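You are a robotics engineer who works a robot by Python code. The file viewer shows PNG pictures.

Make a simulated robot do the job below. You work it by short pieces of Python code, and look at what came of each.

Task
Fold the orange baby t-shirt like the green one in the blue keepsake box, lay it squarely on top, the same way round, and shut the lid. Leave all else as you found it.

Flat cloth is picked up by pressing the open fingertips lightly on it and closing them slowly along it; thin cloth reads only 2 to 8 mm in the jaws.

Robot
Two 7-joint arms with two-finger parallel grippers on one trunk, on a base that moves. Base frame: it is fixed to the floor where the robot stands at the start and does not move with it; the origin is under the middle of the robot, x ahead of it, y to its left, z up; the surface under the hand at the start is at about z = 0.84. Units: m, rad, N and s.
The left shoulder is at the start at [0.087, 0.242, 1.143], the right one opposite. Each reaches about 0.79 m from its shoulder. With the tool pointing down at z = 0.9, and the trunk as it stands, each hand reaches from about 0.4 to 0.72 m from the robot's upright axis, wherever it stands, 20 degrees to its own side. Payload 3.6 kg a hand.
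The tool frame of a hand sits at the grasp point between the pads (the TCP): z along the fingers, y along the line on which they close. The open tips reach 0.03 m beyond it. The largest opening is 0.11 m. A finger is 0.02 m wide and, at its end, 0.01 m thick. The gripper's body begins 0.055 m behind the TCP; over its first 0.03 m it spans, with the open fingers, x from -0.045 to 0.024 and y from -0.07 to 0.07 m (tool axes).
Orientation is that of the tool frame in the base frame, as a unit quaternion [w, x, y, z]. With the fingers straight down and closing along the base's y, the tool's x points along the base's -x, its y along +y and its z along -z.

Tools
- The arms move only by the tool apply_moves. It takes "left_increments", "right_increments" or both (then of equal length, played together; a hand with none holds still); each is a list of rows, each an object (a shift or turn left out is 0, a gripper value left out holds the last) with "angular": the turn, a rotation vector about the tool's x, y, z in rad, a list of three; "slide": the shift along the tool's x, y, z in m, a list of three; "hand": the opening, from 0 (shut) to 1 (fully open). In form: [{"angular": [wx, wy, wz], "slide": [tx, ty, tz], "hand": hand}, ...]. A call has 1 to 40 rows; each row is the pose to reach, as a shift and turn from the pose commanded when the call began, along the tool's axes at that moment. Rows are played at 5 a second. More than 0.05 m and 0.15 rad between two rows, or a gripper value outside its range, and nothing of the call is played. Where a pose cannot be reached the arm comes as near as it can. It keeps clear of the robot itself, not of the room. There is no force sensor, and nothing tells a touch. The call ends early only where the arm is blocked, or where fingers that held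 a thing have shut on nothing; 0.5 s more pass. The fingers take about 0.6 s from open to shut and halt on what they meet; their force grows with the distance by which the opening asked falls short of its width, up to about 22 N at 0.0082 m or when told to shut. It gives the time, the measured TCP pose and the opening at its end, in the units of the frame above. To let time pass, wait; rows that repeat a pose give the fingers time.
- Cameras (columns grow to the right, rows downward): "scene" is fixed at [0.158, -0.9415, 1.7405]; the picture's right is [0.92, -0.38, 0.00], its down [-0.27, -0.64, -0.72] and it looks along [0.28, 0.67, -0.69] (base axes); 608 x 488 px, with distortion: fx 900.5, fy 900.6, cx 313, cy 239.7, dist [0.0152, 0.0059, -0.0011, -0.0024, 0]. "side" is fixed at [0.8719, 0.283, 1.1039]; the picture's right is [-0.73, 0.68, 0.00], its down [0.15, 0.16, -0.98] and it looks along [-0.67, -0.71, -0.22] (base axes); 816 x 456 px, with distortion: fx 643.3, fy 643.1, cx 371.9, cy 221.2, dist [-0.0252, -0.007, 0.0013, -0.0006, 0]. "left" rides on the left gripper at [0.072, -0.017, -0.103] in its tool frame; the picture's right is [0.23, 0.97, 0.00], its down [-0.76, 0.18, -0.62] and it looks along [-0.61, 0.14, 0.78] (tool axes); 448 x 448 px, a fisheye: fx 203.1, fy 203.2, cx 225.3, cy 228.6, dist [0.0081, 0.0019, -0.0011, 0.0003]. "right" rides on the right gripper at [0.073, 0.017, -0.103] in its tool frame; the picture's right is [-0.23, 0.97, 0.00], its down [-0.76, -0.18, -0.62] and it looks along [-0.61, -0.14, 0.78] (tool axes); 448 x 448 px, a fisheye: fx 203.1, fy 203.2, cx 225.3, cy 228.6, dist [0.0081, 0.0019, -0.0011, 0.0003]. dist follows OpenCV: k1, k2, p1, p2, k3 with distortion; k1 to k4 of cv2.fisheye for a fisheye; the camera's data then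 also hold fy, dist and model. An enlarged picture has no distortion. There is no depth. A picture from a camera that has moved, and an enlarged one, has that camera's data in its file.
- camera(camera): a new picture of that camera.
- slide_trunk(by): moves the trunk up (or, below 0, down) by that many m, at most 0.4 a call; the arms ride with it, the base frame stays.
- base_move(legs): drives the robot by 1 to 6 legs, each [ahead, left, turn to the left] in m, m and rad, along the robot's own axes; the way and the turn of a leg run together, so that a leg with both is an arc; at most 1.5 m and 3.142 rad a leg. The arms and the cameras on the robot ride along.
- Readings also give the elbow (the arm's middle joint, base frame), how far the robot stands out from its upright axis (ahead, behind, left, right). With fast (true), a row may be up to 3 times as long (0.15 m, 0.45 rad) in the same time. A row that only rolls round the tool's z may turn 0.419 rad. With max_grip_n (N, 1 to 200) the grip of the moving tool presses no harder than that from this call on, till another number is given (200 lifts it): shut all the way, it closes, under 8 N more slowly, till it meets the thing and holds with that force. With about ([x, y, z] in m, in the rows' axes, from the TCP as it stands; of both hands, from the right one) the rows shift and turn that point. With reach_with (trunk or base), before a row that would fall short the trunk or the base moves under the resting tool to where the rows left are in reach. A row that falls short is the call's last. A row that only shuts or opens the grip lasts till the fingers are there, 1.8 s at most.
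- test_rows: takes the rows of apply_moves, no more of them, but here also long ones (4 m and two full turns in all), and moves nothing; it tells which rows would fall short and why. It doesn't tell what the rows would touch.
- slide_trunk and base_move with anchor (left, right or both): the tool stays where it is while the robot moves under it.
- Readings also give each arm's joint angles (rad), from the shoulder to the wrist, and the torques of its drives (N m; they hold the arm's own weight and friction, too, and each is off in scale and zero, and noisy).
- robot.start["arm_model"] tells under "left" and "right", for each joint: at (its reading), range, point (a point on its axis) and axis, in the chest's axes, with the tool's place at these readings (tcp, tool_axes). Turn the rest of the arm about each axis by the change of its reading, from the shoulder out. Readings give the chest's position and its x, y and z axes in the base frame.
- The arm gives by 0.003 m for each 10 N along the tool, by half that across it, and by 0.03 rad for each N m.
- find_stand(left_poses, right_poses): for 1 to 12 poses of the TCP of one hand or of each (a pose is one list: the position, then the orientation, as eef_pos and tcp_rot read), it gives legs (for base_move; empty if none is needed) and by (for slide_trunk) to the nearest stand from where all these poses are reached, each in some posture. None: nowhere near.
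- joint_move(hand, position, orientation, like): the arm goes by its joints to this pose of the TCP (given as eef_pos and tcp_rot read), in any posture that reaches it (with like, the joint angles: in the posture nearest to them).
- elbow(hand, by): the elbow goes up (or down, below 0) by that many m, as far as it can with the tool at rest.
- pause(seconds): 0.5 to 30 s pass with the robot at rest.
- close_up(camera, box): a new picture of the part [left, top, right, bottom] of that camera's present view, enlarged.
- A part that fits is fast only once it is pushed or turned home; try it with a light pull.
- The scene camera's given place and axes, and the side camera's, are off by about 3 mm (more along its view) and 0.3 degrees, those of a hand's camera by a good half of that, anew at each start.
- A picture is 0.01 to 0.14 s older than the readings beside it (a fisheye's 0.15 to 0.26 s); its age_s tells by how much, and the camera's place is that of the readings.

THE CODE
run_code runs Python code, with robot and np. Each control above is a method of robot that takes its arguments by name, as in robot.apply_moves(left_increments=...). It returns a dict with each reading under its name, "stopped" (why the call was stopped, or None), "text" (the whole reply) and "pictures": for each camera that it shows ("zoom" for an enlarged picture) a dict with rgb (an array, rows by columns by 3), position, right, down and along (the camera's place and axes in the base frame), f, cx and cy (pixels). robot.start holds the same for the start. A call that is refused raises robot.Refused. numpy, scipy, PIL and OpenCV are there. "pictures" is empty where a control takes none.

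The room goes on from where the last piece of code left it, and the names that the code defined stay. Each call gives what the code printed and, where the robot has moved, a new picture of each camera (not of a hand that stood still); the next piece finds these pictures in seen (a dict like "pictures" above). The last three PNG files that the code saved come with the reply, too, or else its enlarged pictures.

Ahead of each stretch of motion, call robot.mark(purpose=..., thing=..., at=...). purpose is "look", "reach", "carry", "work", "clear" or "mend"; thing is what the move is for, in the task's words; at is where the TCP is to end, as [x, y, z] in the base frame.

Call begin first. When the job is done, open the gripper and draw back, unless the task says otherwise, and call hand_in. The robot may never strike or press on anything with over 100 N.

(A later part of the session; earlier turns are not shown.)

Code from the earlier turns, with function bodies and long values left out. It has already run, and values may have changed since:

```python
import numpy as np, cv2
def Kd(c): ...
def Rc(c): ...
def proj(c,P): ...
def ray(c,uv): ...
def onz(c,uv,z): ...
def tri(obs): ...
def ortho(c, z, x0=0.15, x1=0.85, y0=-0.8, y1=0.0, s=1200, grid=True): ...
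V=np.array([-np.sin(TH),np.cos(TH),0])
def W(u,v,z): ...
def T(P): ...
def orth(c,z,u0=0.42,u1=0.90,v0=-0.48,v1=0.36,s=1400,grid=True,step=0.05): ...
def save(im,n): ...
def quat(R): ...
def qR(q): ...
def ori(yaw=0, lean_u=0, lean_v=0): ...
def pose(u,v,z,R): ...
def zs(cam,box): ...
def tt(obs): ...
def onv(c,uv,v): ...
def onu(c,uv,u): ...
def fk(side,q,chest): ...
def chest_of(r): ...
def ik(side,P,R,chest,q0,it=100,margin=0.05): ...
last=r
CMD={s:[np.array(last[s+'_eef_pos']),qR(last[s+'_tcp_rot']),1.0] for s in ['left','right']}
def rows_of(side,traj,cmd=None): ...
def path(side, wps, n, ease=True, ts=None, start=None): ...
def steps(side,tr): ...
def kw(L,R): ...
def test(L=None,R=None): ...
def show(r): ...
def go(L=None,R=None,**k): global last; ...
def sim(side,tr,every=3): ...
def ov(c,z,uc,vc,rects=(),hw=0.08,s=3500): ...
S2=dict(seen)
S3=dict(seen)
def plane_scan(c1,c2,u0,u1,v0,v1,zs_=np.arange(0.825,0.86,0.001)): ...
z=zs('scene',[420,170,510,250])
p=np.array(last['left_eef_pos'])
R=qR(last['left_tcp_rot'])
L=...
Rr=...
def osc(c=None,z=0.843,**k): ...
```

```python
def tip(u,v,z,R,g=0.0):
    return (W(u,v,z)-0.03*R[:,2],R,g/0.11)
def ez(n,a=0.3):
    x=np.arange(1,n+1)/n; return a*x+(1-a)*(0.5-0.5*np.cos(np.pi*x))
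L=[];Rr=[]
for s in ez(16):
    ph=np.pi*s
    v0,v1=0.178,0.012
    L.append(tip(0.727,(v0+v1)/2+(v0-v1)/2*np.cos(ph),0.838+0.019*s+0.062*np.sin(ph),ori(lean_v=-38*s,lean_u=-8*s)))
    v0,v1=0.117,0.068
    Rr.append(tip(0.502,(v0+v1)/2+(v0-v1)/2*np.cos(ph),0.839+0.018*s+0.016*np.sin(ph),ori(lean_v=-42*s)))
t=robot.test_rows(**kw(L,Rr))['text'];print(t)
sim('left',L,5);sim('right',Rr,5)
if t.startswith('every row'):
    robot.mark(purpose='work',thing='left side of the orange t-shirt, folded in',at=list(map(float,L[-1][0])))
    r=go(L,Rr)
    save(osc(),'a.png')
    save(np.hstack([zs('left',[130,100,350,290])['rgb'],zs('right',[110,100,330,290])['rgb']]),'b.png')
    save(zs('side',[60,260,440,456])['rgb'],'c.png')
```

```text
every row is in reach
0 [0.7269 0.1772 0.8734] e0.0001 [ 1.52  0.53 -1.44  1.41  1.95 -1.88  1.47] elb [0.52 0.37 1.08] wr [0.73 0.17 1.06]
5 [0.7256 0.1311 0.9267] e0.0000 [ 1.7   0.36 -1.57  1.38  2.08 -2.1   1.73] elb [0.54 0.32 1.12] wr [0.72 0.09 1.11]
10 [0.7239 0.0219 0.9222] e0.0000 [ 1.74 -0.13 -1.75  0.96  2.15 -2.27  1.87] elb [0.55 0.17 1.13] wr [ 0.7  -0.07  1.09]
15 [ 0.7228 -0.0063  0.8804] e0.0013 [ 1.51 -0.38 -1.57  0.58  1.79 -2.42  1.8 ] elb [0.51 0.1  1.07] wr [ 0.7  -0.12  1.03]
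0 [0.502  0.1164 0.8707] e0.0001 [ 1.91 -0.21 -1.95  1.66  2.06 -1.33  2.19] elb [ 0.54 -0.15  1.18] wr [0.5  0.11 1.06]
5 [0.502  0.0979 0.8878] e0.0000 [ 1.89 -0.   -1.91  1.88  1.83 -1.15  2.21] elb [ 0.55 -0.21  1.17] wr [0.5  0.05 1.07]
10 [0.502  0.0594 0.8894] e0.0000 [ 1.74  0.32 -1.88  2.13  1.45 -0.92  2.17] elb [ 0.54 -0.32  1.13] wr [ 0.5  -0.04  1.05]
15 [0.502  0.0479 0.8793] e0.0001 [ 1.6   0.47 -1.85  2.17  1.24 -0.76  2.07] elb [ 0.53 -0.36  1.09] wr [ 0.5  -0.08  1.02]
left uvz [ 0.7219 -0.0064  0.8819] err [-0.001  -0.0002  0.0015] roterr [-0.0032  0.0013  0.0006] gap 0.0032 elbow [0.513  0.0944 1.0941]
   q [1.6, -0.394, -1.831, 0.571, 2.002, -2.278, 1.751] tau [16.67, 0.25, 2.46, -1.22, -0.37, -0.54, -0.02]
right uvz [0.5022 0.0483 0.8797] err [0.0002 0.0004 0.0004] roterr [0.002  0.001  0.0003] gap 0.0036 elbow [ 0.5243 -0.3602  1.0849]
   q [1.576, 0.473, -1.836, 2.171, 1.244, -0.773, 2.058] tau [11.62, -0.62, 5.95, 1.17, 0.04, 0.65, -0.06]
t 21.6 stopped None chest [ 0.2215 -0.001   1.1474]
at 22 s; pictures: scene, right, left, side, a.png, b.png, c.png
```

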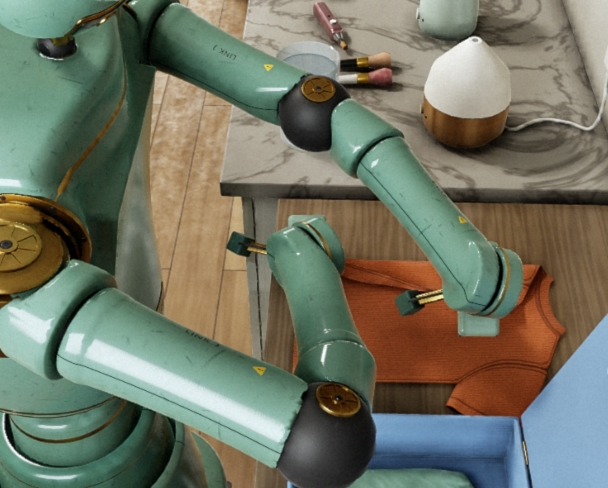

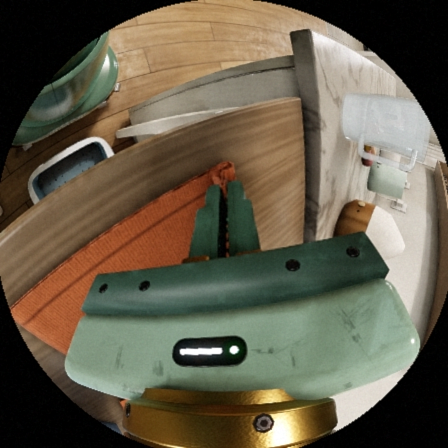

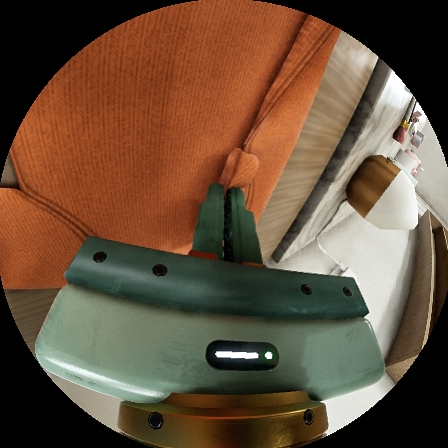

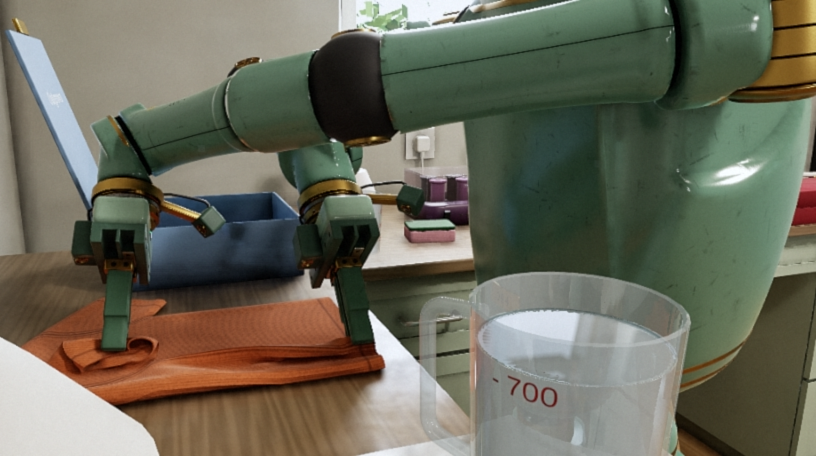

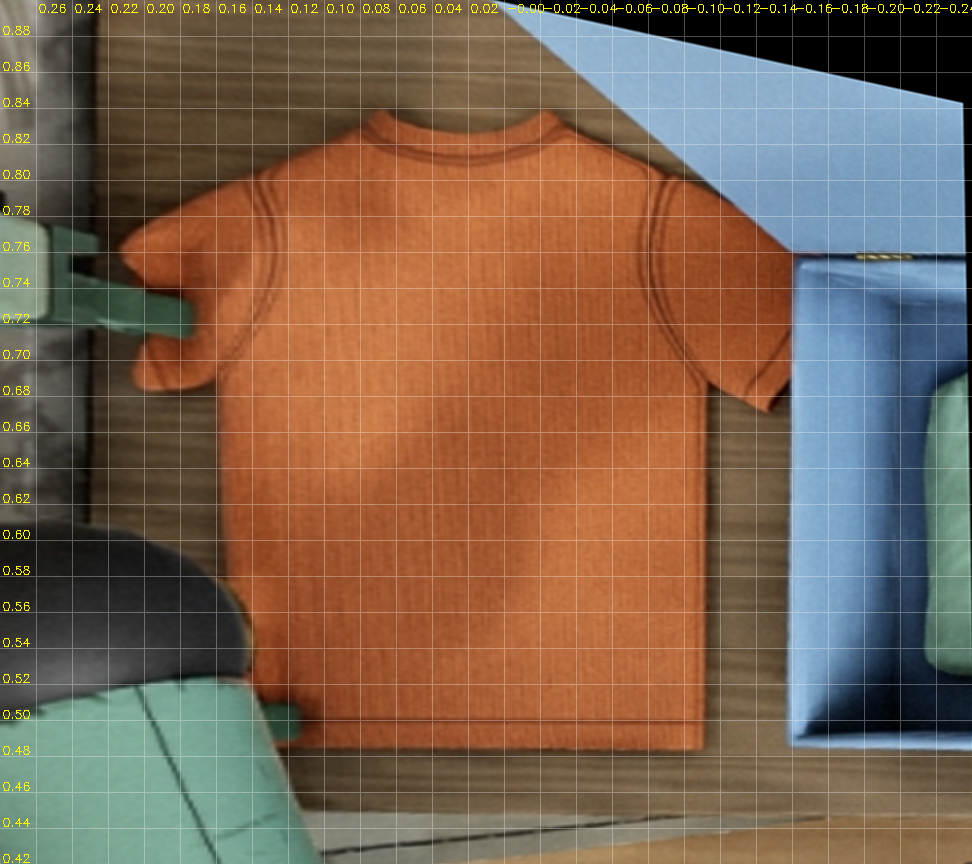

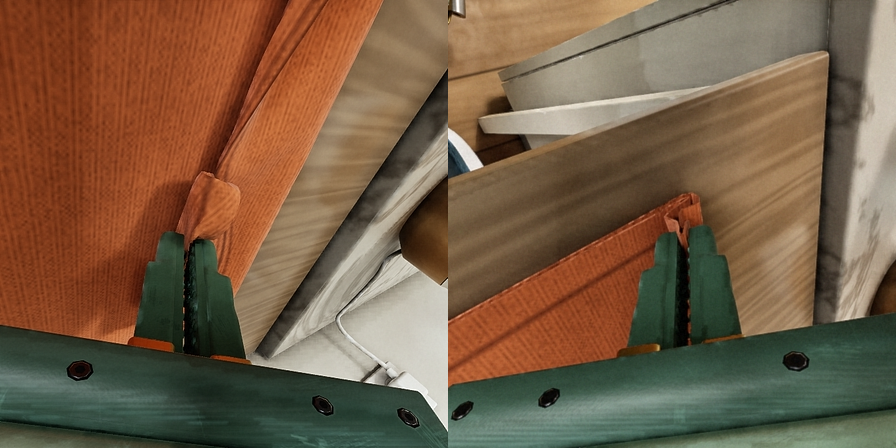

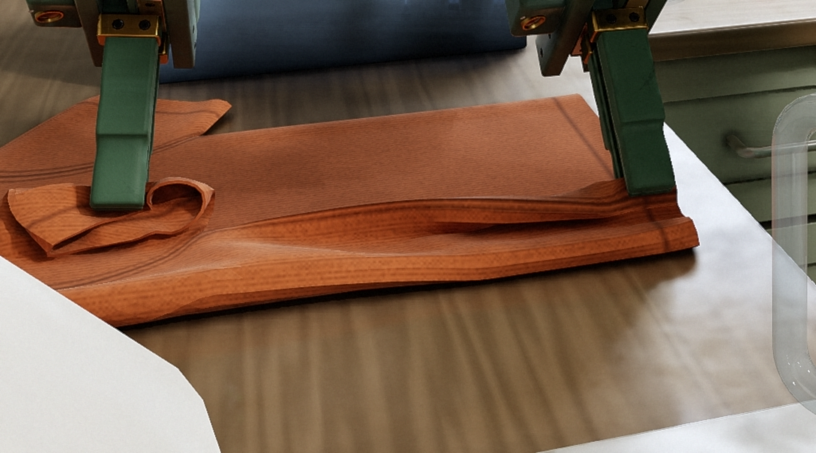

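```python
S5=dict(seen)
def cam(n): return robot.camera(camera=n)['pictures'][n]
save(osc(seen['scene'],0.845),'a.png')
save(np.hstack([ov(seen['left'],0.845,0.66,0.03,hw=0.16,s=1800),ov(seen['right'],0.843,0.52,0.03,hw=0.12,s=2400)]),'b.png')
save(osc(seen['side'],0.843),'c.png')
```

```text
at 22 s; pictures: a.png, b.png, c.png
```

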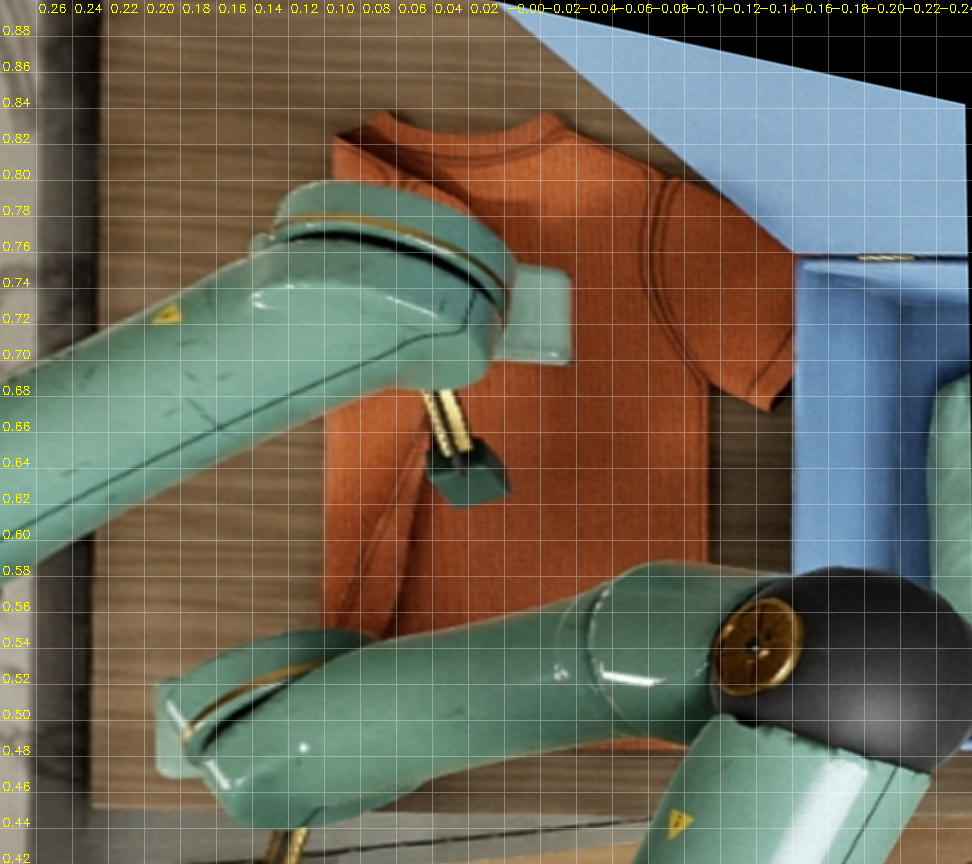

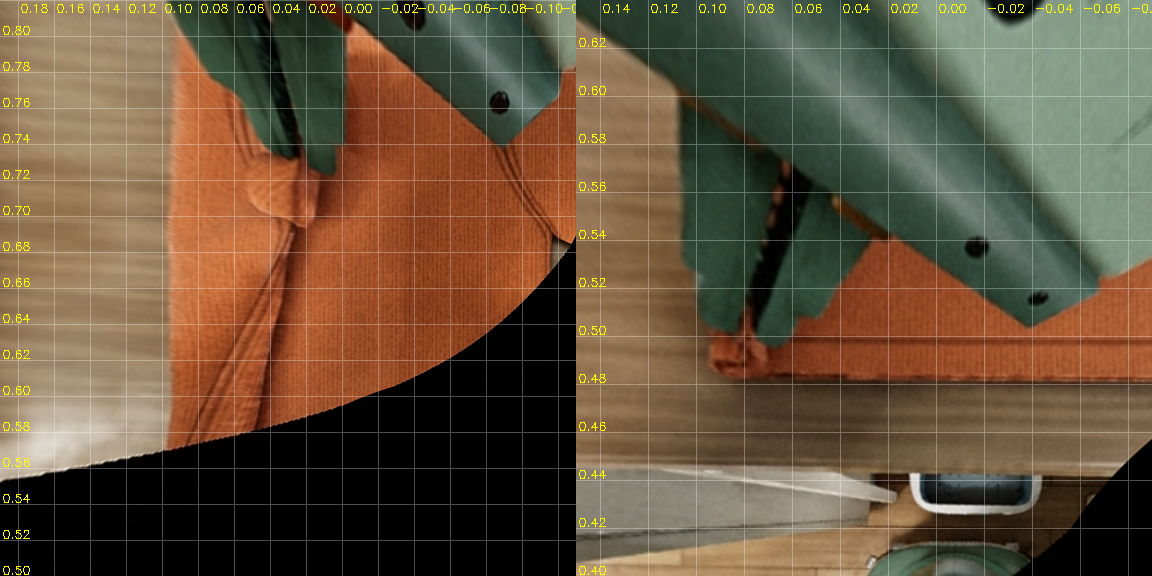

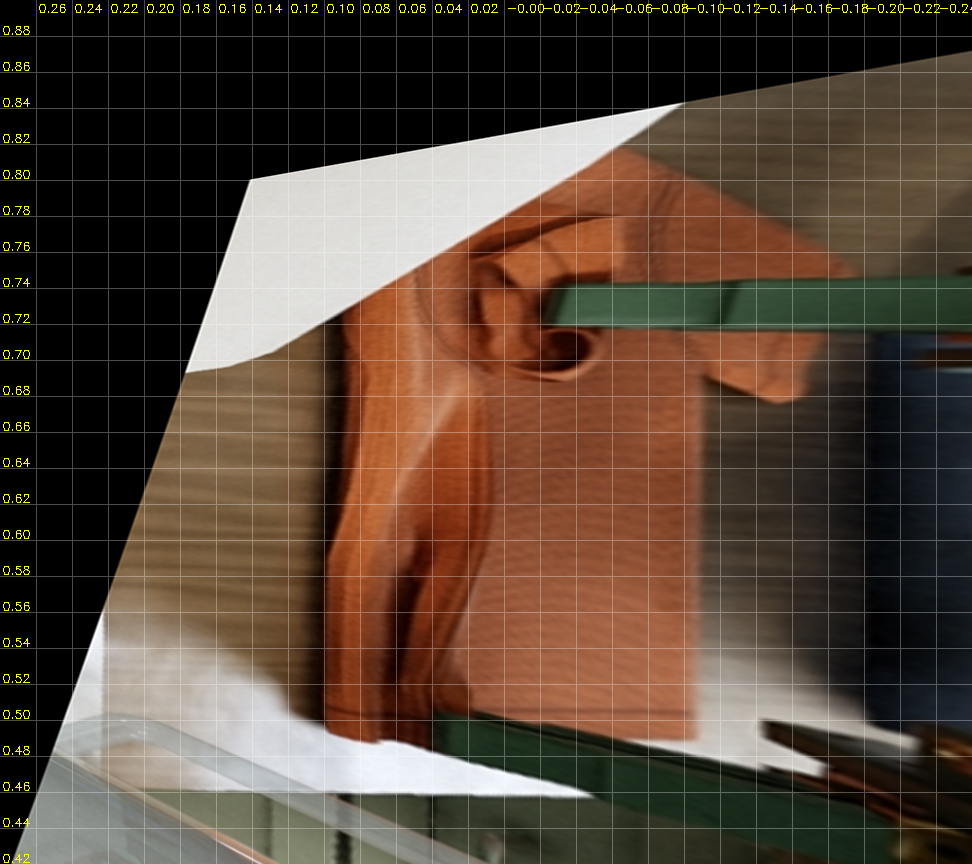

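```python
L=[];Rr=[]
for s in ez(7,0.6):
    L.append(tip(0.727,0.012-0.012*s,0.857+0.012*s,ori(lean_v=-38+16*s,lean_u=-8),0.004+0.046*s))
    Rr.append(tip(0.502,0.068-0.012*s,0.857+0.010*s,ori(lean_v=-42+18*s),0.004+0.044*s))
robot.mark(purpose='clear',thing='left side of the orange t-shirt',at=list(map(float,L[-1][0])))
r=go(L,Rr)
save(osc(cam('scene'),0.845),'a.png')
save(np.hstack([zs('left',[130,100,350,290])['rgb'],zs('right',[110,100,330,290])['rgb']]),'b.png')
save(zs('side',[60,260,440,456])['rgb'],'c.png')
```

```text
left uvz [ 0.7223 -0.0117  0.8978] err [-0.0005 -0.0006  0.0013] roterr [ 0.0009 -0.0057 -0.0028] gap 0.0502 elbow [0.5431 0.1609 1.1139]
   q [1.672, -0.164, -1.705, 0.944, 1.993, -2.108, 1.81] tau [16.65, 0.46, 4.65, -0.71, -0.13, -0.42, -0.06]
right uvz [0.5021 0.0443 0.8943] err [ 0.0001  0.0005 -0.0001] roterr [-0.0014  0.0007  0.0004] gap 0.0475 elbow [ 0.547  -0.3057  1.1522]
   q [1.813, 0.29, -1.888, 2.122, 1.599, -1.037, 2.182] tau [11.98, -0.01, 6.05, -0.22, 0.03, 0.21, 0.03]
t 23.4 stopped None chest [ 0.2216 -0.0011  1.1474]
at 23 s; pictures: scene, right, left, side, a.png, b.png, c.png
```

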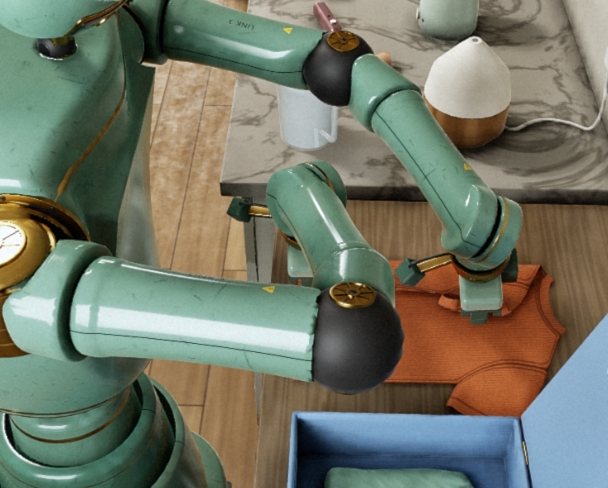

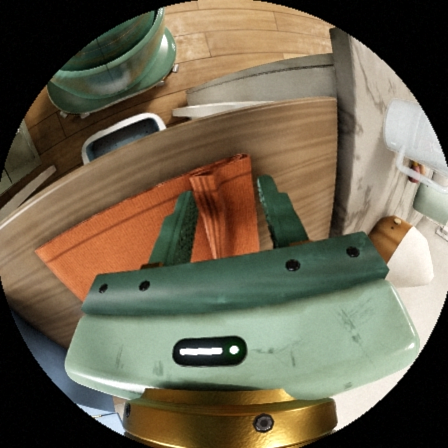

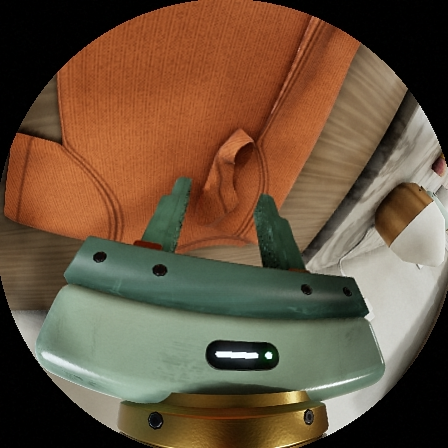

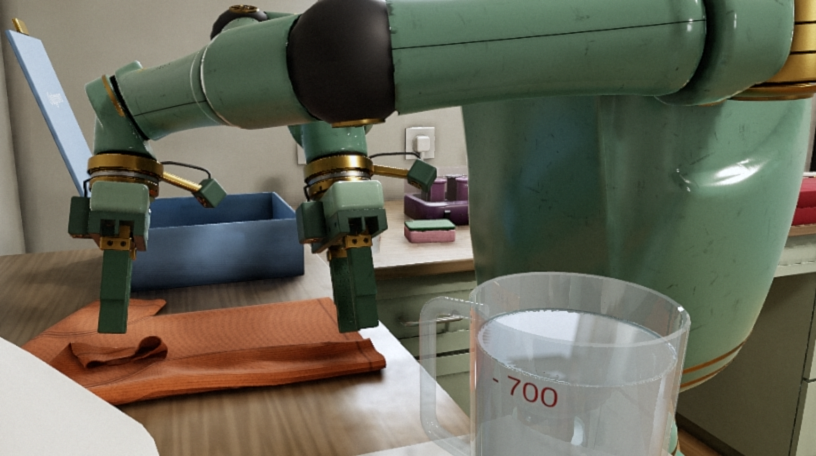

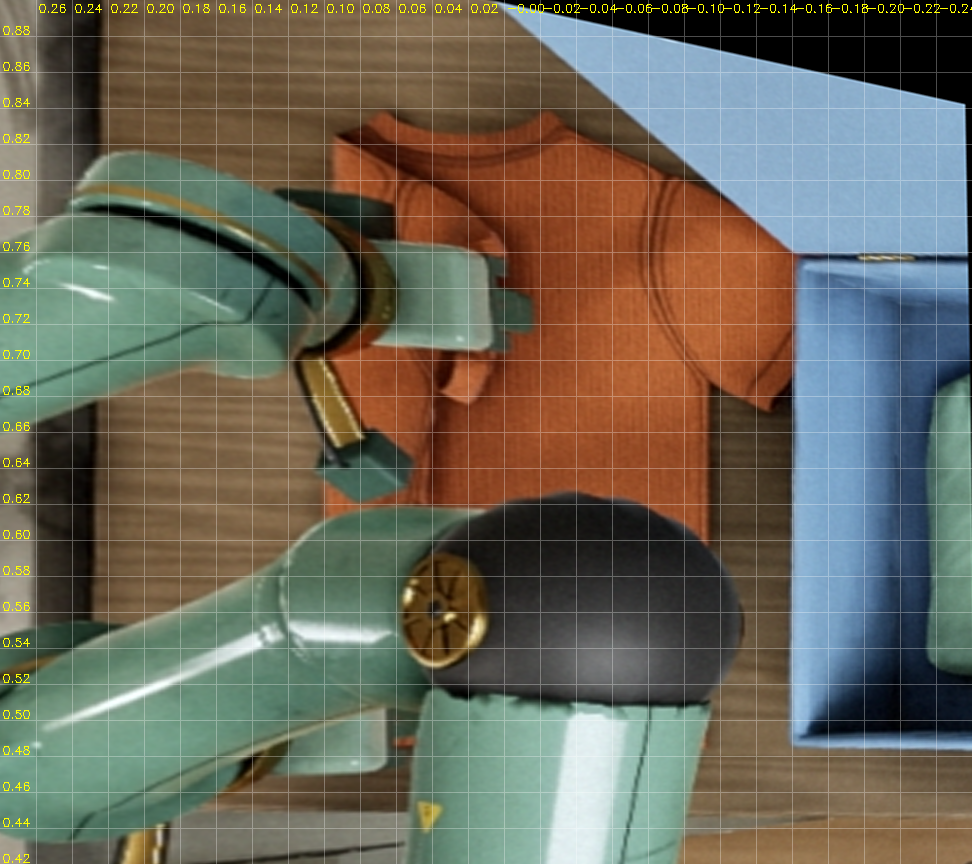

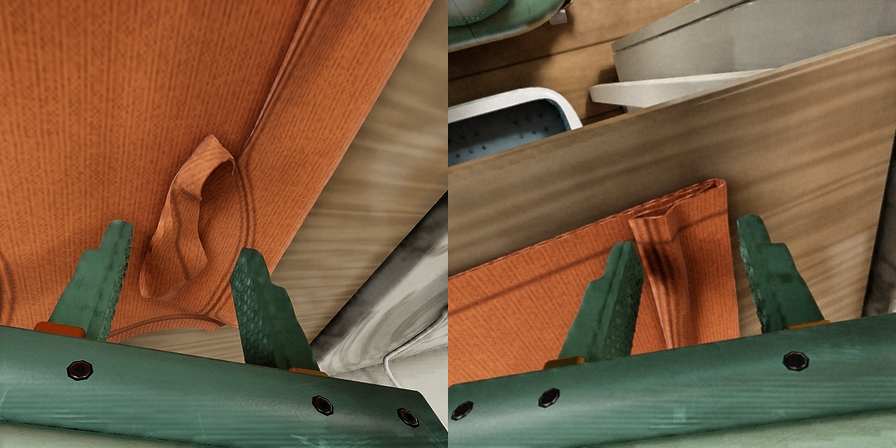

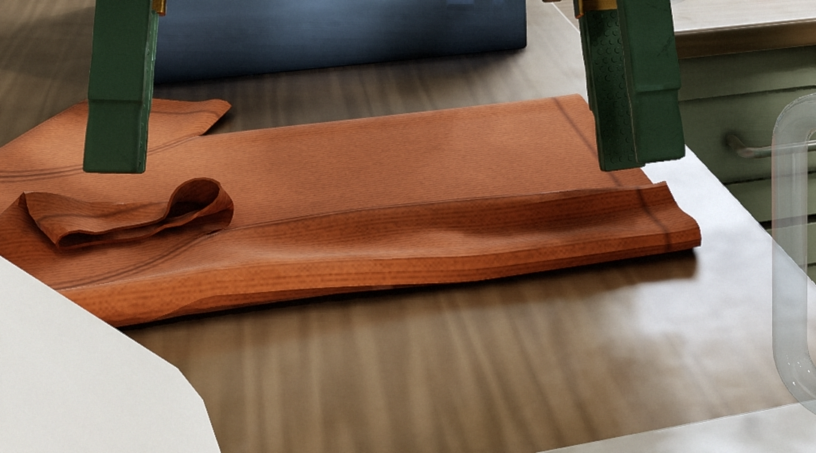

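```python
def tw(u,v,z,R,g):
    p=T(W(u,v,z)-0.03*R[:,2]); return (p[0],p[1],p[2],R,g)
Ra=ori(lean_v=3,lean_u=-8)
L=path('left',[tw(0.724,0.020,0.868,ori(lean_v=-5,lean_u=-8),0.07),tw(0.722,0.020,0.8525,Ra,0.07),tw(0.720,-0.03,0.8515,Ra,0.07),tw(0.718,-0.075,0.8525,Ra,0.07),tw(0.715,-0.09,0.875,Ra,0.07)],20,ts=[0.22,0.38,0.62,0.84,1],ease=False)
Rb=ori(lean_v=3)
Rr=path('right',[tw(0.505,0.054,0.864,ori(lean_v=-6),0.05),tw(0.508,0.050,0.8525,Rb,0.05),tw(0.508,0.02,0.851,Rb,0.05),tw(0.508,-0.012,0.852,Rb,0.05),tw(0.508,-0.04,0.878,Rb,0.05)],20,ts=[0.22,0.38,0.62,0.84,1],ease=False)
t=robot.test_rows(**kw(L,Rr))['text'];print(t,steps('left',L),steps('right',Rr))
if t.startswith('every row'):
    robot.mark(purpose='work',thing='left sleeve and hem flap of the orange t-shirt, smoothed',at=list(map(float,L[-1][0])))
    r=go(L,Rr)
    save(osc(cam('scene'),0.845),'a.png')
    save(np.hstack([ov(cam('left'),0.845,0.68,0.0,hw=0.16,s=1800),ov(cam('right'),0.845,0.52,0.0,hw=0.14,s=576/0.28+0.01)]),'b.png')
    save(zs('side',[60,260,440,456])['rgb'],'c.png')
```

```text
every row is in reach (np.float64(0.0137), 0.067) (np.float64(0.0146), 0.071)
left uvz [ 0.7098 -0.0888  0.9053] err [-0.001  -0.0003  0.0006] roterr [-0.0011 -0.0066  0.0002] gap 0.0701 elbow [0.5443 0.1755 1.0981]
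   q [1.6, -0.113, -1.501, 1.066, 1.826, -1.768, 1.735] tau [16.12, -0.06, 5.42, 0.54, -0.01, -0.01, -0.01]
right uvz [ 0.5083 -0.0377  0.9083] err [0.0003 0.0008 0.0003] roterr [0.001  0.0016 0.0029] gap 0.0504 elbow [ 0.5387 -0.284   1.23  ]
   q [2.08, 0.213, -2.026, 2.115, 2.053, -1.34, 2.173] tau [11.37, 0.76, 5.14, -1.52, 0.17, -0.14, -0.04]
t 27.8 stopped None chest [ 0.2216 -0.0007  1.1474]
at 28 s; pictures: scene, right, left, side, a.png, b.png, c.png
```

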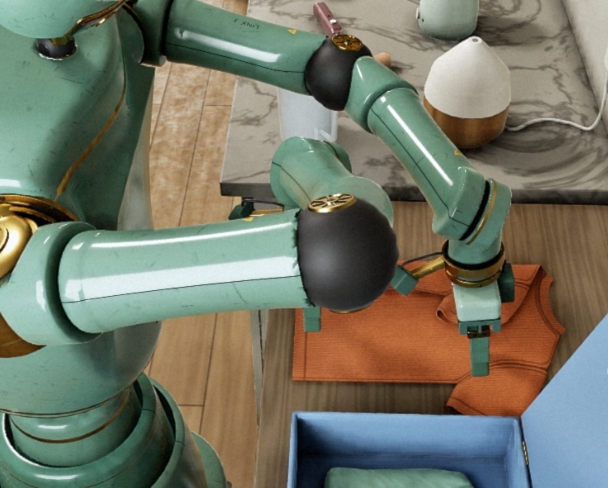

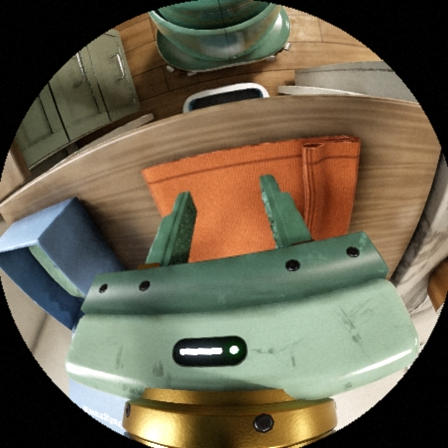

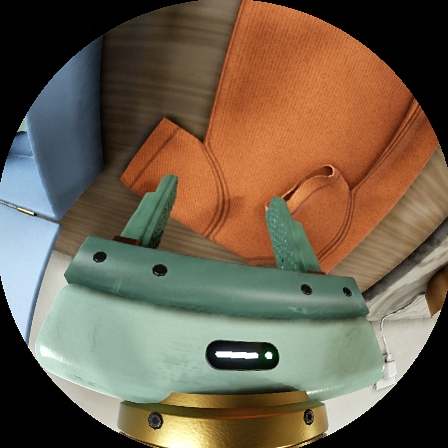

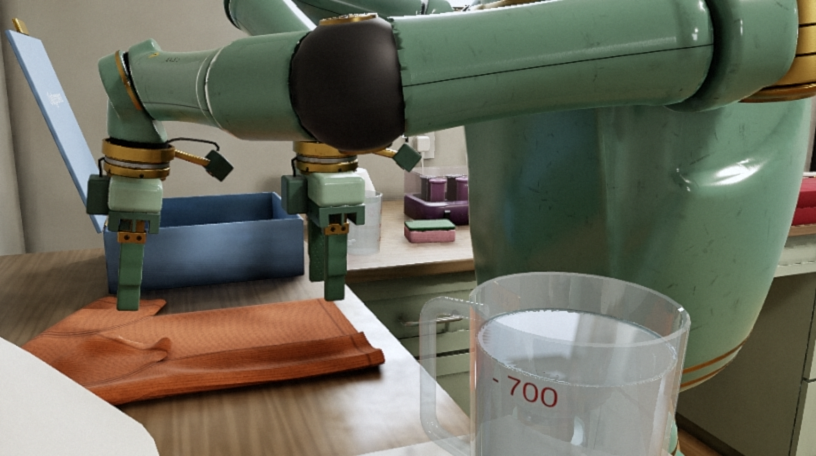

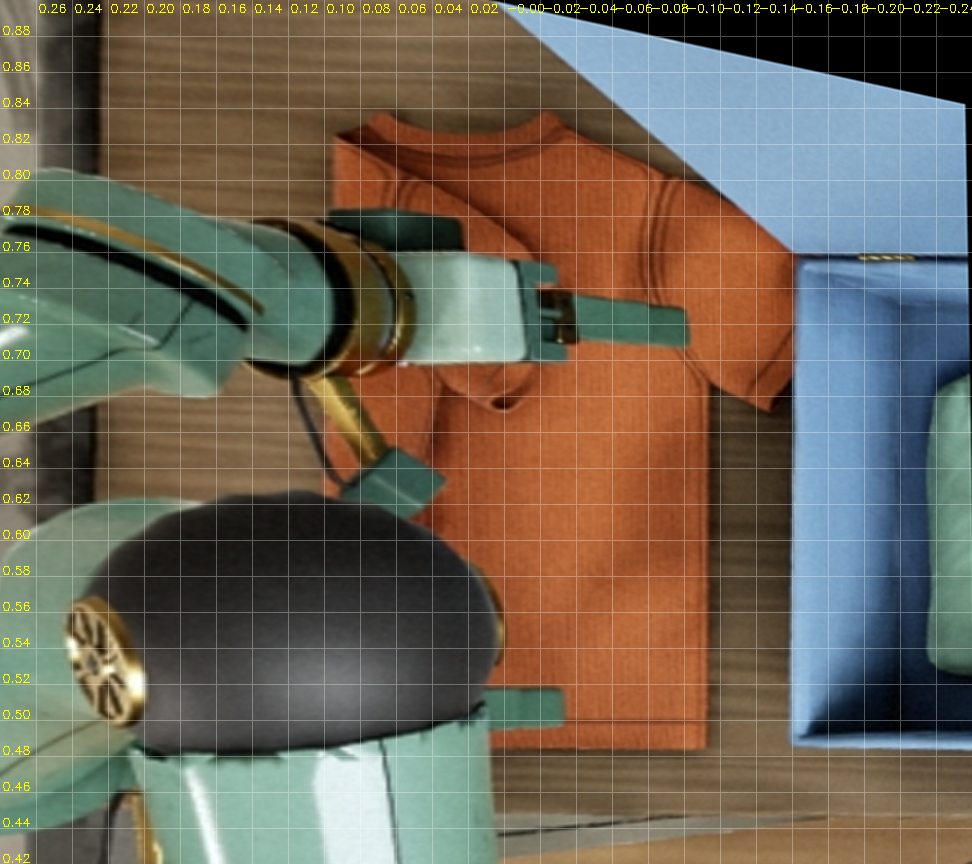

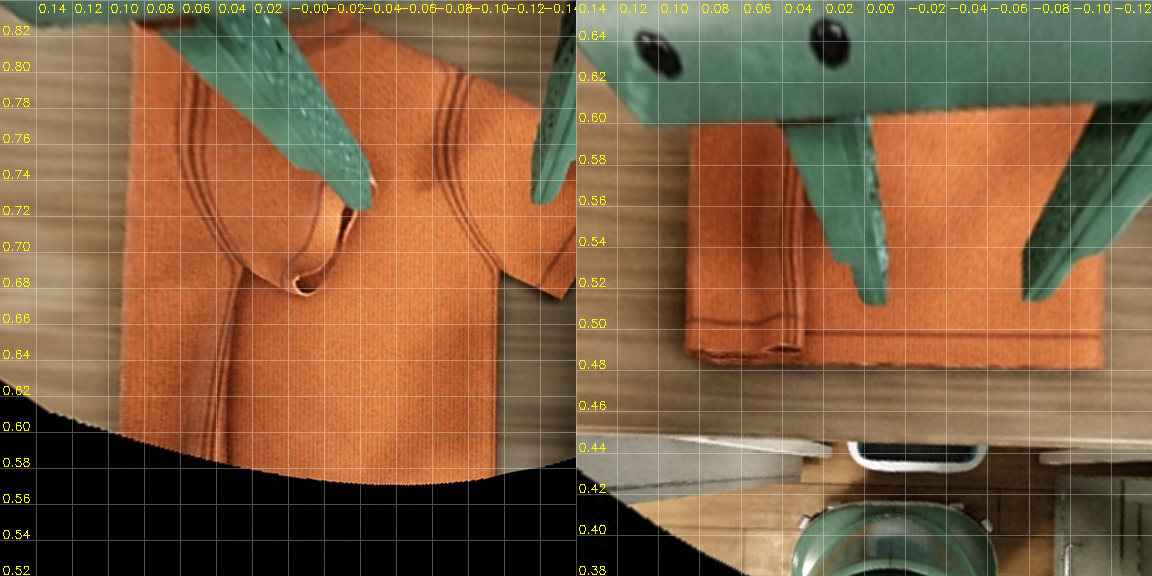

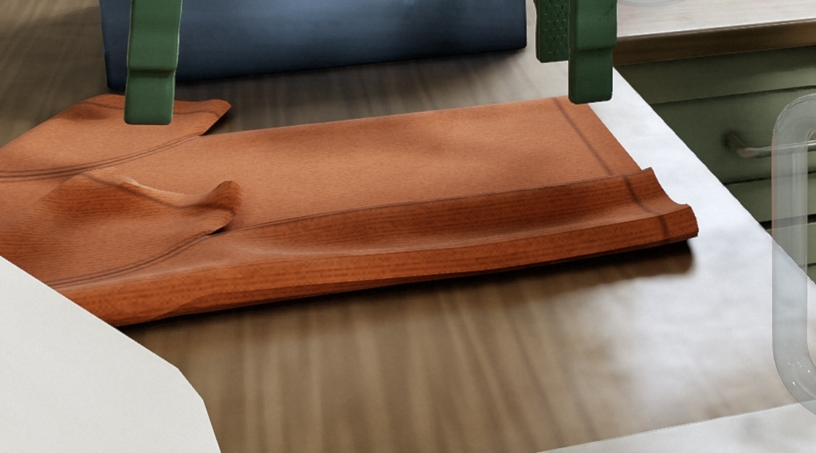

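```python
S6=dict(seen)
c=seen['left'];p=np.array(last['left_eef_pos']);R=qR(last['left_tcp_rot'])
for uv in [(86,237),(353,279),(66,277),(362,306)]:
    d=R.T@ray(c,uv);o=R.T@(c['position']-p)
    print(uv,'z=-0.055:',o+d*(-0.055-o[2])/d[2],' x=0.024:',o+d*(0.024-o[0])/d[0])
save(ov(seen['left'],0.843,0.70,-0.14,[(0.72,-0.154,0.038)],hw=0.10,s=3000),'a.png')
save(ov(seen['right'],0.843,0.52,-0.10,[(0.502,-0.101,0.034)],hw=0.10,s=3000),'b.png')
Rg=ori(lean_v=4,lean_u=-12)
LA=path('left',[tw(0.72,-0.150,0.858,Rg,0.04),tw(0.72,-0.154,0.839,Rg,0.038)],6)
RA=path('right',[tw(0.502,-0.098,0.858,ori(),0.036),tw(0.502,-0.101,0.839,ori(),0.034)],6)
L=[];Rr=[]
for s in ez(12):
    ph=np.pi*s
    v0,v1=-0.137,0.024
    L.append(tip(0.72,(v0+v1)/2+(v0-v1)/2*np.cos(ph),0.838+0.024*s+0.062*np.sin(ph),ori(lean_v=4+26*s,lean_u=-12+12*s)))
    v0,v1=-0.086,-0.030
    Rr.append(tip(0.502,(v0+v1)/2+(v0-v1)/2*np.cos(ph),0.839+0.018*s+0.016*np.sin(ph),ori(lean_v=40*s)))
test(LA+L,RA+Rr);sim('left',LA+L,2);sim('right',RA+Rr,4)
```

```text
(86, 237) z=-0.055: [ 0.0198 -0.0587 -0.055 ]  x=0.024: [ 0.024  -0.0554 -0.0588]
(353, 279) z=-0.055: [ 0.0197  0.0554 -0.055 ]  x=0.024: [ 0.024   0.0494 -0.0589]
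(66, 277) z=-0.055: [-0.0141 -0.0818 -0.055 ]  x=0.024: [ 0.024  -0.0537 -0.0761]
(362, 306) z=-0.055: [-0.0044  0.0856 -0.055 ]  x=0.024: [ 0.024   0.0473 -0.0727]
every row is in reach
0 [ 0.7114 -0.0996  0.9044] e0.0000 [ 1.6  -0.16 -1.5   1.    1.81 -1.76  1.71] elb [0.54 0.16 1.1 ] wr [ 0.68 -0.09  1.09]
2 [ 0.7133 -0.1347  0.8972] e0.0000 [ 1.59 -0.29 -1.5   0.84  1.75 -1.69  1.66] elb [0.53 0.12 1.1 ] wr [ 0.68 -0.12  1.08]
4 [ 0.7138 -0.1506  0.8786] e0.0005 [ 1.57 -0.35 -1.57  0.74  1.72 -1.59  1.61] elb [0.52 0.11 1.09] wr [ 0.67 -0.14  1.06]
6 [ 0.714  -0.1339  0.8753] e0.0000 [ 1.56 -0.27 -1.56  0.86  1.71 -1.59  1.64] elb [0.53 0.13 1.09] wr [ 0.68 -0.12  1.06]
8 [ 0.7149 -0.1204  0.9043] e0.0000 [ 1.6  -0.17 -1.51  0.99  1.78 -1.61  1.66] elb [0.54 0.16 1.1 ] wr [ 0.68 -0.09  1.09]
10 [ 0.7161 -0.0779  0.9341] e0.0000 [ 1.62  0.03 -1.44  1.2   1.86 -1.62  1.67] elb [0.55 0.22 1.1 ] wr [ 0.69 -0.03  1.12]
12 [ 0.7176 -0.0177  0.9388] e0.0000 [ 1.57  0.25 -1.37  1.38  1.92 -1.59  1.58] elb [0.55 0.29 1.09] wr [0.7  0.05 1.12]
14 [0.7189 0.0247 0.9176] e0.0000 [ 1.47  0.38 -1.31  1.42  1.95 -1.53  1.43] elb [0.53 0.33 1.07] wr [0.71 0.11 1.09]
16 [0.7198 0.038  0.8945] e0.0000 [ 1.4   0.42 -1.27  1.4   1.96 -1.48  1.31] elb [0.52 0.34 1.05] wr [0.72 0.13 1.06]
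17 [0.72  0.039 0.888] e0.0001 [ 1.38  0.42 -1.26  1.39  1.96 -1.47  1.28] elb [0.52 0.34 1.04] wr [0.72 0.13 1.05]
0 [ 0.5067 -0.05    0.9076] e0.0000 [ 2.08  0.26 -2.04  2.15  2.03 -1.33  2.17] elb [ 0.54 -0.3   1.23] wr [ 0.51 -0.04  1.1 ]
4 [ 0.502  -0.1002  0.8791] e0.0000 [ 2.02  0.45 -2.12  2.27  1.83 -1.29  2.14] elb [ 0.53 -0.36  1.2 ] wr [ 0.5  -0.1   1.07]
8 [ 0.502  -0.078   0.8804] e0.0000 [ 2.05  0.26 -2.12  2.18  1.97 -1.36  2.21] elb [ 0.54 -0.3   1.22] wr [ 0.5  -0.05  1.07]
12 [ 0.502  -0.0356  0.8923] e0.0000 [ 2.12 -0.11 -2.14  1.91  2.35 -1.57  2.24] elb [ 0.53 -0.19  1.24] wr [0.5  0.04 1.06]
16 [ 0.502  -0.0115  0.8817] e0.0000 [ 2.04 -0.33 -2.18  1.65  2.58 -1.86  2.32] elb [ 0.52 -0.12  1.21] wr [0.5  0.11 1.03]
17 [ 0.502  -0.0107  0.88  ] e0.0002 [ 2.04 -0.35 -2.2   1.62  2.6  -1.88  2.32] elb [ 0.52 -0.11  1.21] wr [0.5  0.11 1.03]
at 28 s; pictures: scene, side, a.png, b.png
```

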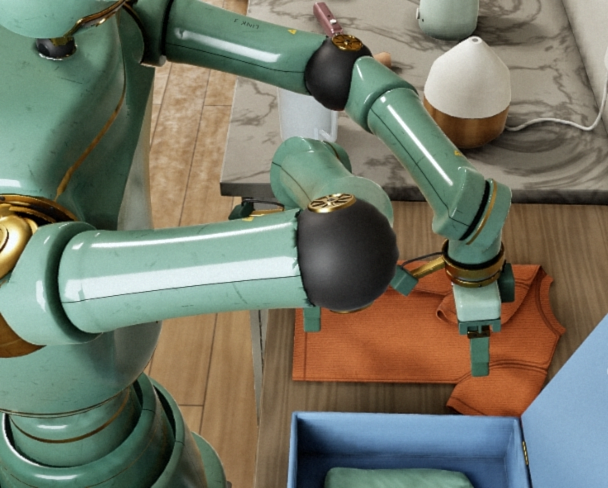

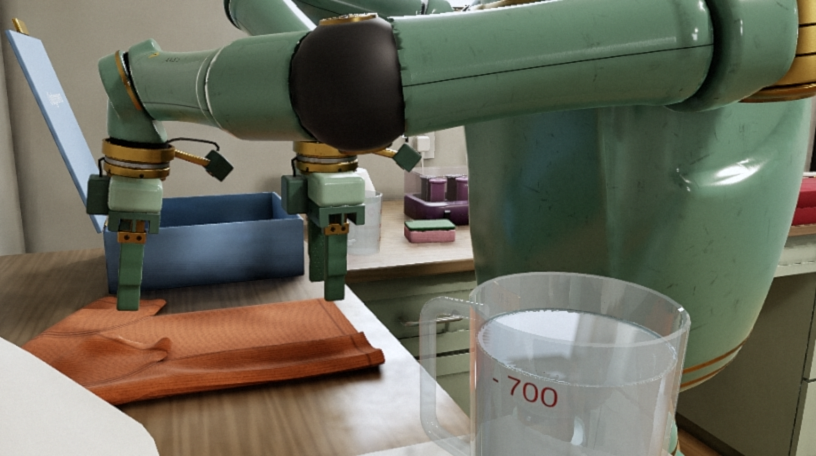

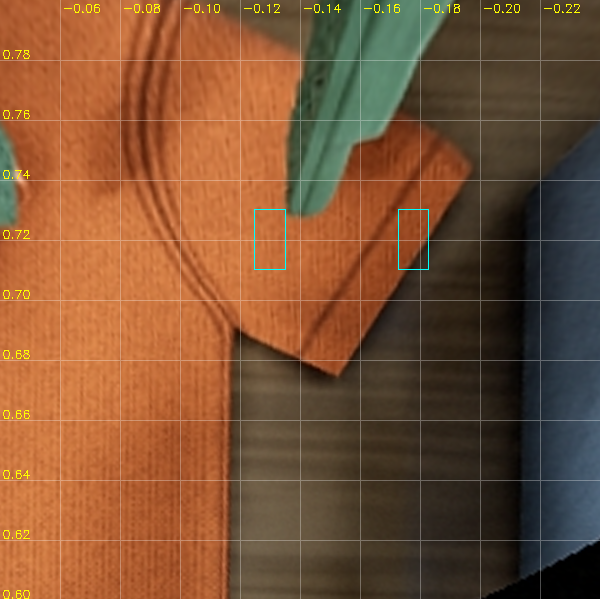

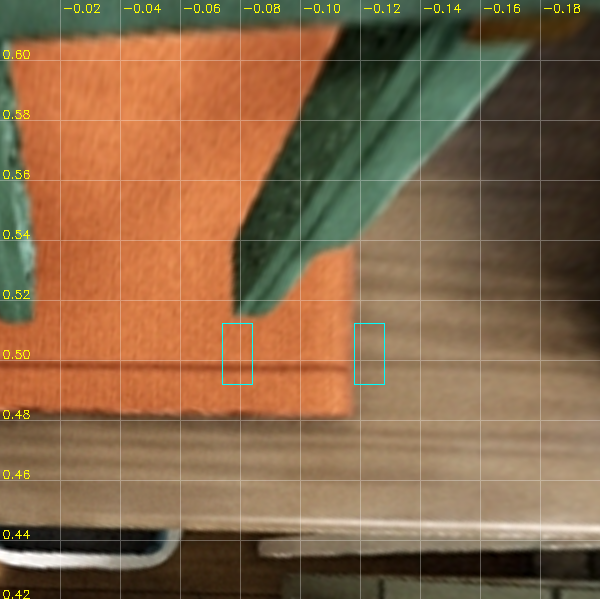

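```python
def swivel(side,q,ch,dz):
    q=np.array(q,float);P,R,pts,ax=fk(side,q,ch);z0=pts[3][2]
    for k in range(400):
        p,Rt,pts,ax=fk(side,q,ch)
        if (pts[3][2]-z0-dz)*np.sign(dz)>=0:break
        J=np.vstack([np.cross(ax,p-pts).T,ax.T]);n=np.linalg.svd(J)[2][-1]
        g=np.array([np.cross(ax[i],pts[3]-pts[i])[2] if i<3 else 0 for i in range(7)])
        q=q+0.01*n*np.sign(g@n)*np.sign(dz)
        q,_=ik(side,P,R,ch,q)
    return q
def sim2(side,tr,q,ch,every=3):
    for i,(p,R,h) in enumerate(tr):
        q,e=ik(side,p,R,ch,q)
        if i%every==0 or i==len(tr)-1:
            pts=fk(side,q,ch)[2]; print(i,T(p),'e%.4f'%e,np.round(q,2),'elb',np.round(T(pts[3]),2),'wr',np.round(T(pts[5]),2))
    return q
ch=chest_of(last);ch2=(ch[0]-0.055*V,ch[1])
q=swivel('left',last['left_joint angles'],ch,0.07);print(q)
Rg=ori(lean_v=1,lean_u=-3)
LA=[tip(0.722,-0.156,0.86,Rg),tip(0.722,-0.156,0.839,Rg)]
L=[];Rr=[]
for s in ez(12):
    ph=np.pi*s
    v0,v1=-0.137,0.024
    L.append(tip(0.722,(v0+v1)/2+(v0-v1)/2*np.cos(ph),0.838+0.024*s+0.062*np.sin(ph),ori(lean_v=1+34*s,lean_u=-3+3*s)))
    v0,v1=-0.086,-0.030
    Rr.append(tip(0.502,(v0+v1)/2+(v0-v1)/2*np.cos(ph),0.839+0.018*s+0.016*np.sin(ph),ori(lean_v=38*s)))
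sim2('left',LA+L,q,ch2,2);sim2('right',[tip(0.502,-0.101,0.839,ori())]+Rr,last['right_joint angles'],ch2,3)
```

```text
[ 1.8729 -0.1568 -1.9611  1.066   2.1523 -1.3857  1.5968]
0 [ 0.7204 -0.1555  0.89  ] e0.0000 [ 1.77 -0.3  -1.94  0.72  2.28 -1.54  1.45] elb [0.53 0.07 1.14] wr [ 0.71 -0.15  1.08]
2 [ 0.7205 -0.1353  0.876 ] e0.0000 [ 1.77 -0.2  -1.95  0.85  2.24 -1.47  1.45] elb [0.54 0.1  1.14] wr [ 0.71 -0.13  1.07]
4 [ 0.7207 -0.1211  0.9048] e0.0000 [ 1.83 -0.08 -1.9   1.02  2.24 -1.42  1.46] elb [0.55 0.13 1.16] wr [ 0.71 -0.1   1.09]
6 [ 0.721  -0.0778  0.9343] e0.0000 [ 1.87  0.14 -1.85  1.24  2.24 -1.34  1.42] elb [0.55 0.2  1.17] wr [ 0.71 -0.03  1.12]
8 [ 0.7214 -0.0167  0.9386] e0.0000 [ 1.84  0.39 -1.79  1.41  2.23 -1.26  1.29] elb [0.54 0.28 1.16] wr [0.72 0.05 1.11]
10 [0.7217 0.0263 0.9168] e0.0000 [ 1.73  0.55 -1.73  1.45  2.24 -1.19  1.11] elb [0.52 0.32 1.13] wr [0.72 0.12 1.08]
12 [0.7219 0.0401 0.8932] e0.0000 [ 1.64  0.6  -1.68  1.43  2.27 -1.13  0.97] elb [0.51 0.34 1.11] wr [0.72 0.15 1.05]
13 [0.722  0.0412 0.8866] e0.0000 [ 1.61  0.61 -1.67  1.42  2.27 -1.12  0.94] elb [0.51 0.34 1.1 ] wr [0.72 0.15 1.04]
0 [ 0.502 -0.101  0.869] e0.0000 [ 1.98  0.25 -2.08  2.15  1.86 -1.26  2.2 ] elb [ 0.54 -0.35  1.2 ] wr [ 0.5  -0.1   1.06]
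3 [ 0.502  -0.0782  0.8805] e0.0000 [ 2.03  0.09 -2.07  2.04  2.04 -1.35  2.23] elb [ 0.55 -0.3   1.22] wr [ 0.5  -0.06  1.07]
6 [ 0.502  -0.0482  0.8924] e0.0000 [ 2.09 -0.15 -2.08  1.83  2.33 -1.53  2.23] elb [ 0.53 -0.23  1.23] wr [0.5  0.01 1.07]
9 [ 0.502  -0.0187  0.8879] e0.0000 [ 1.96 -0.33 -2.04  1.56  2.53 -1.93  2.37] elb [ 0.52 -0.17  1.19] wr [0.5  0.08 1.05]
12 [ 0.502  -0.0115  0.8806] e0.0000 [ 1.74 -0.35 -1.93  1.42  2.63 -2.38  2.65] elb [ 0.52 -0.17  1.13] wr [0.5  0.11 1.03]
at 28 s; pictures: none, as the robot has not moved
```

```python
def sync(r):
    global last
    last=r
    for s in ['left','right']:
        CMD[s][0]=np.array(r[s+'_eef_pos']);CMD[s][1]=qR(r[s+'_tcp_rot'])
robot.mark(purpose='reach',thing='right sleeve and right hem corner of the orange t-shirt',at=list(map(float,W(0.722,-0.156,0.869))))
r=robot.base_move(legs=[[0.0,-0.045,0.0]]);sync(r);show(r);print(r['robot x, y, heading'])
r=robot.elbow(hand='left',by=0.07);last=r;show(r)
save(np.hstack([ov(cam('left'),0.843,0.70,-0.14,[(0.722,-0.156,0.038)],hw=0.09,s=3000),ov(cam('right'),0.843,0.52,-0.10,[(0.502,-0.101,0.034)],hw=0.09,s=3000)]),'a.png')
```

```text
left uvz [ 0.7095 -0.1313  0.9057] err [0. 0. 0.] roterr [0. 0. 0.] gap 0.0701 elbow [0.5442 0.1331 1.0988]
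   q [1.6, -0.112, -1.501, 1.068, 1.827, -1.77, 1.735] tau [17.13, 0.07, 5.37, 0.59, -0.05, 0.02, -0.06]
right uvz [ 0.5081 -0.0803  0.9082] err [0. 0. 0.] roterr [0. 0. 0.] gap 0.0504 elbow [ 0.5384 -0.3257  1.2299]
   q [2.079, 0.211, -2.026, 2.114, 2.054, -1.34, 2.173] tau [11.61, 0.79, 5.12, -1.48, 0.12, -0.03, -0.01]
t 29.2 stopped None chest [ 0.2217 -0.0435  1.1476]
[0.1242, -0.1011, -0.411]
left uvz [ 0.7093 -0.1314  0.9057] err [-0.0002 -0.0001  0.    ] roterr [0.002  0.0004 0.0001] gap 0.0701 elbow [0.5449 0.1237 1.1659]
   q [1.862, -0.15, -1.939, 1.072, 2.133, -1.403, 1.607] tau [16.53, 2.44, 5.13, -2.58, 0.13, -0.1, -0.01]
right uvz [ 0.5079 -0.0805  0.9083] err [-0.0002 -0.0002  0.0001] roterr [0. 0. 0.] gap 0.0504 elbow [ 0.5384 -0.3257  1.2299]
   q [2.08, 0.211, -2.026, 2.114, 2.054, -1.34, 2.173] tau [11.17, 1.53, 5.02, -1.51, -0.02, 0.0, 0.01]
t 30.2 stopped None chest [ 0.2214 -0.0438  1.1475]
at 30 s; pictures: scene, right, left, side, a.png
```

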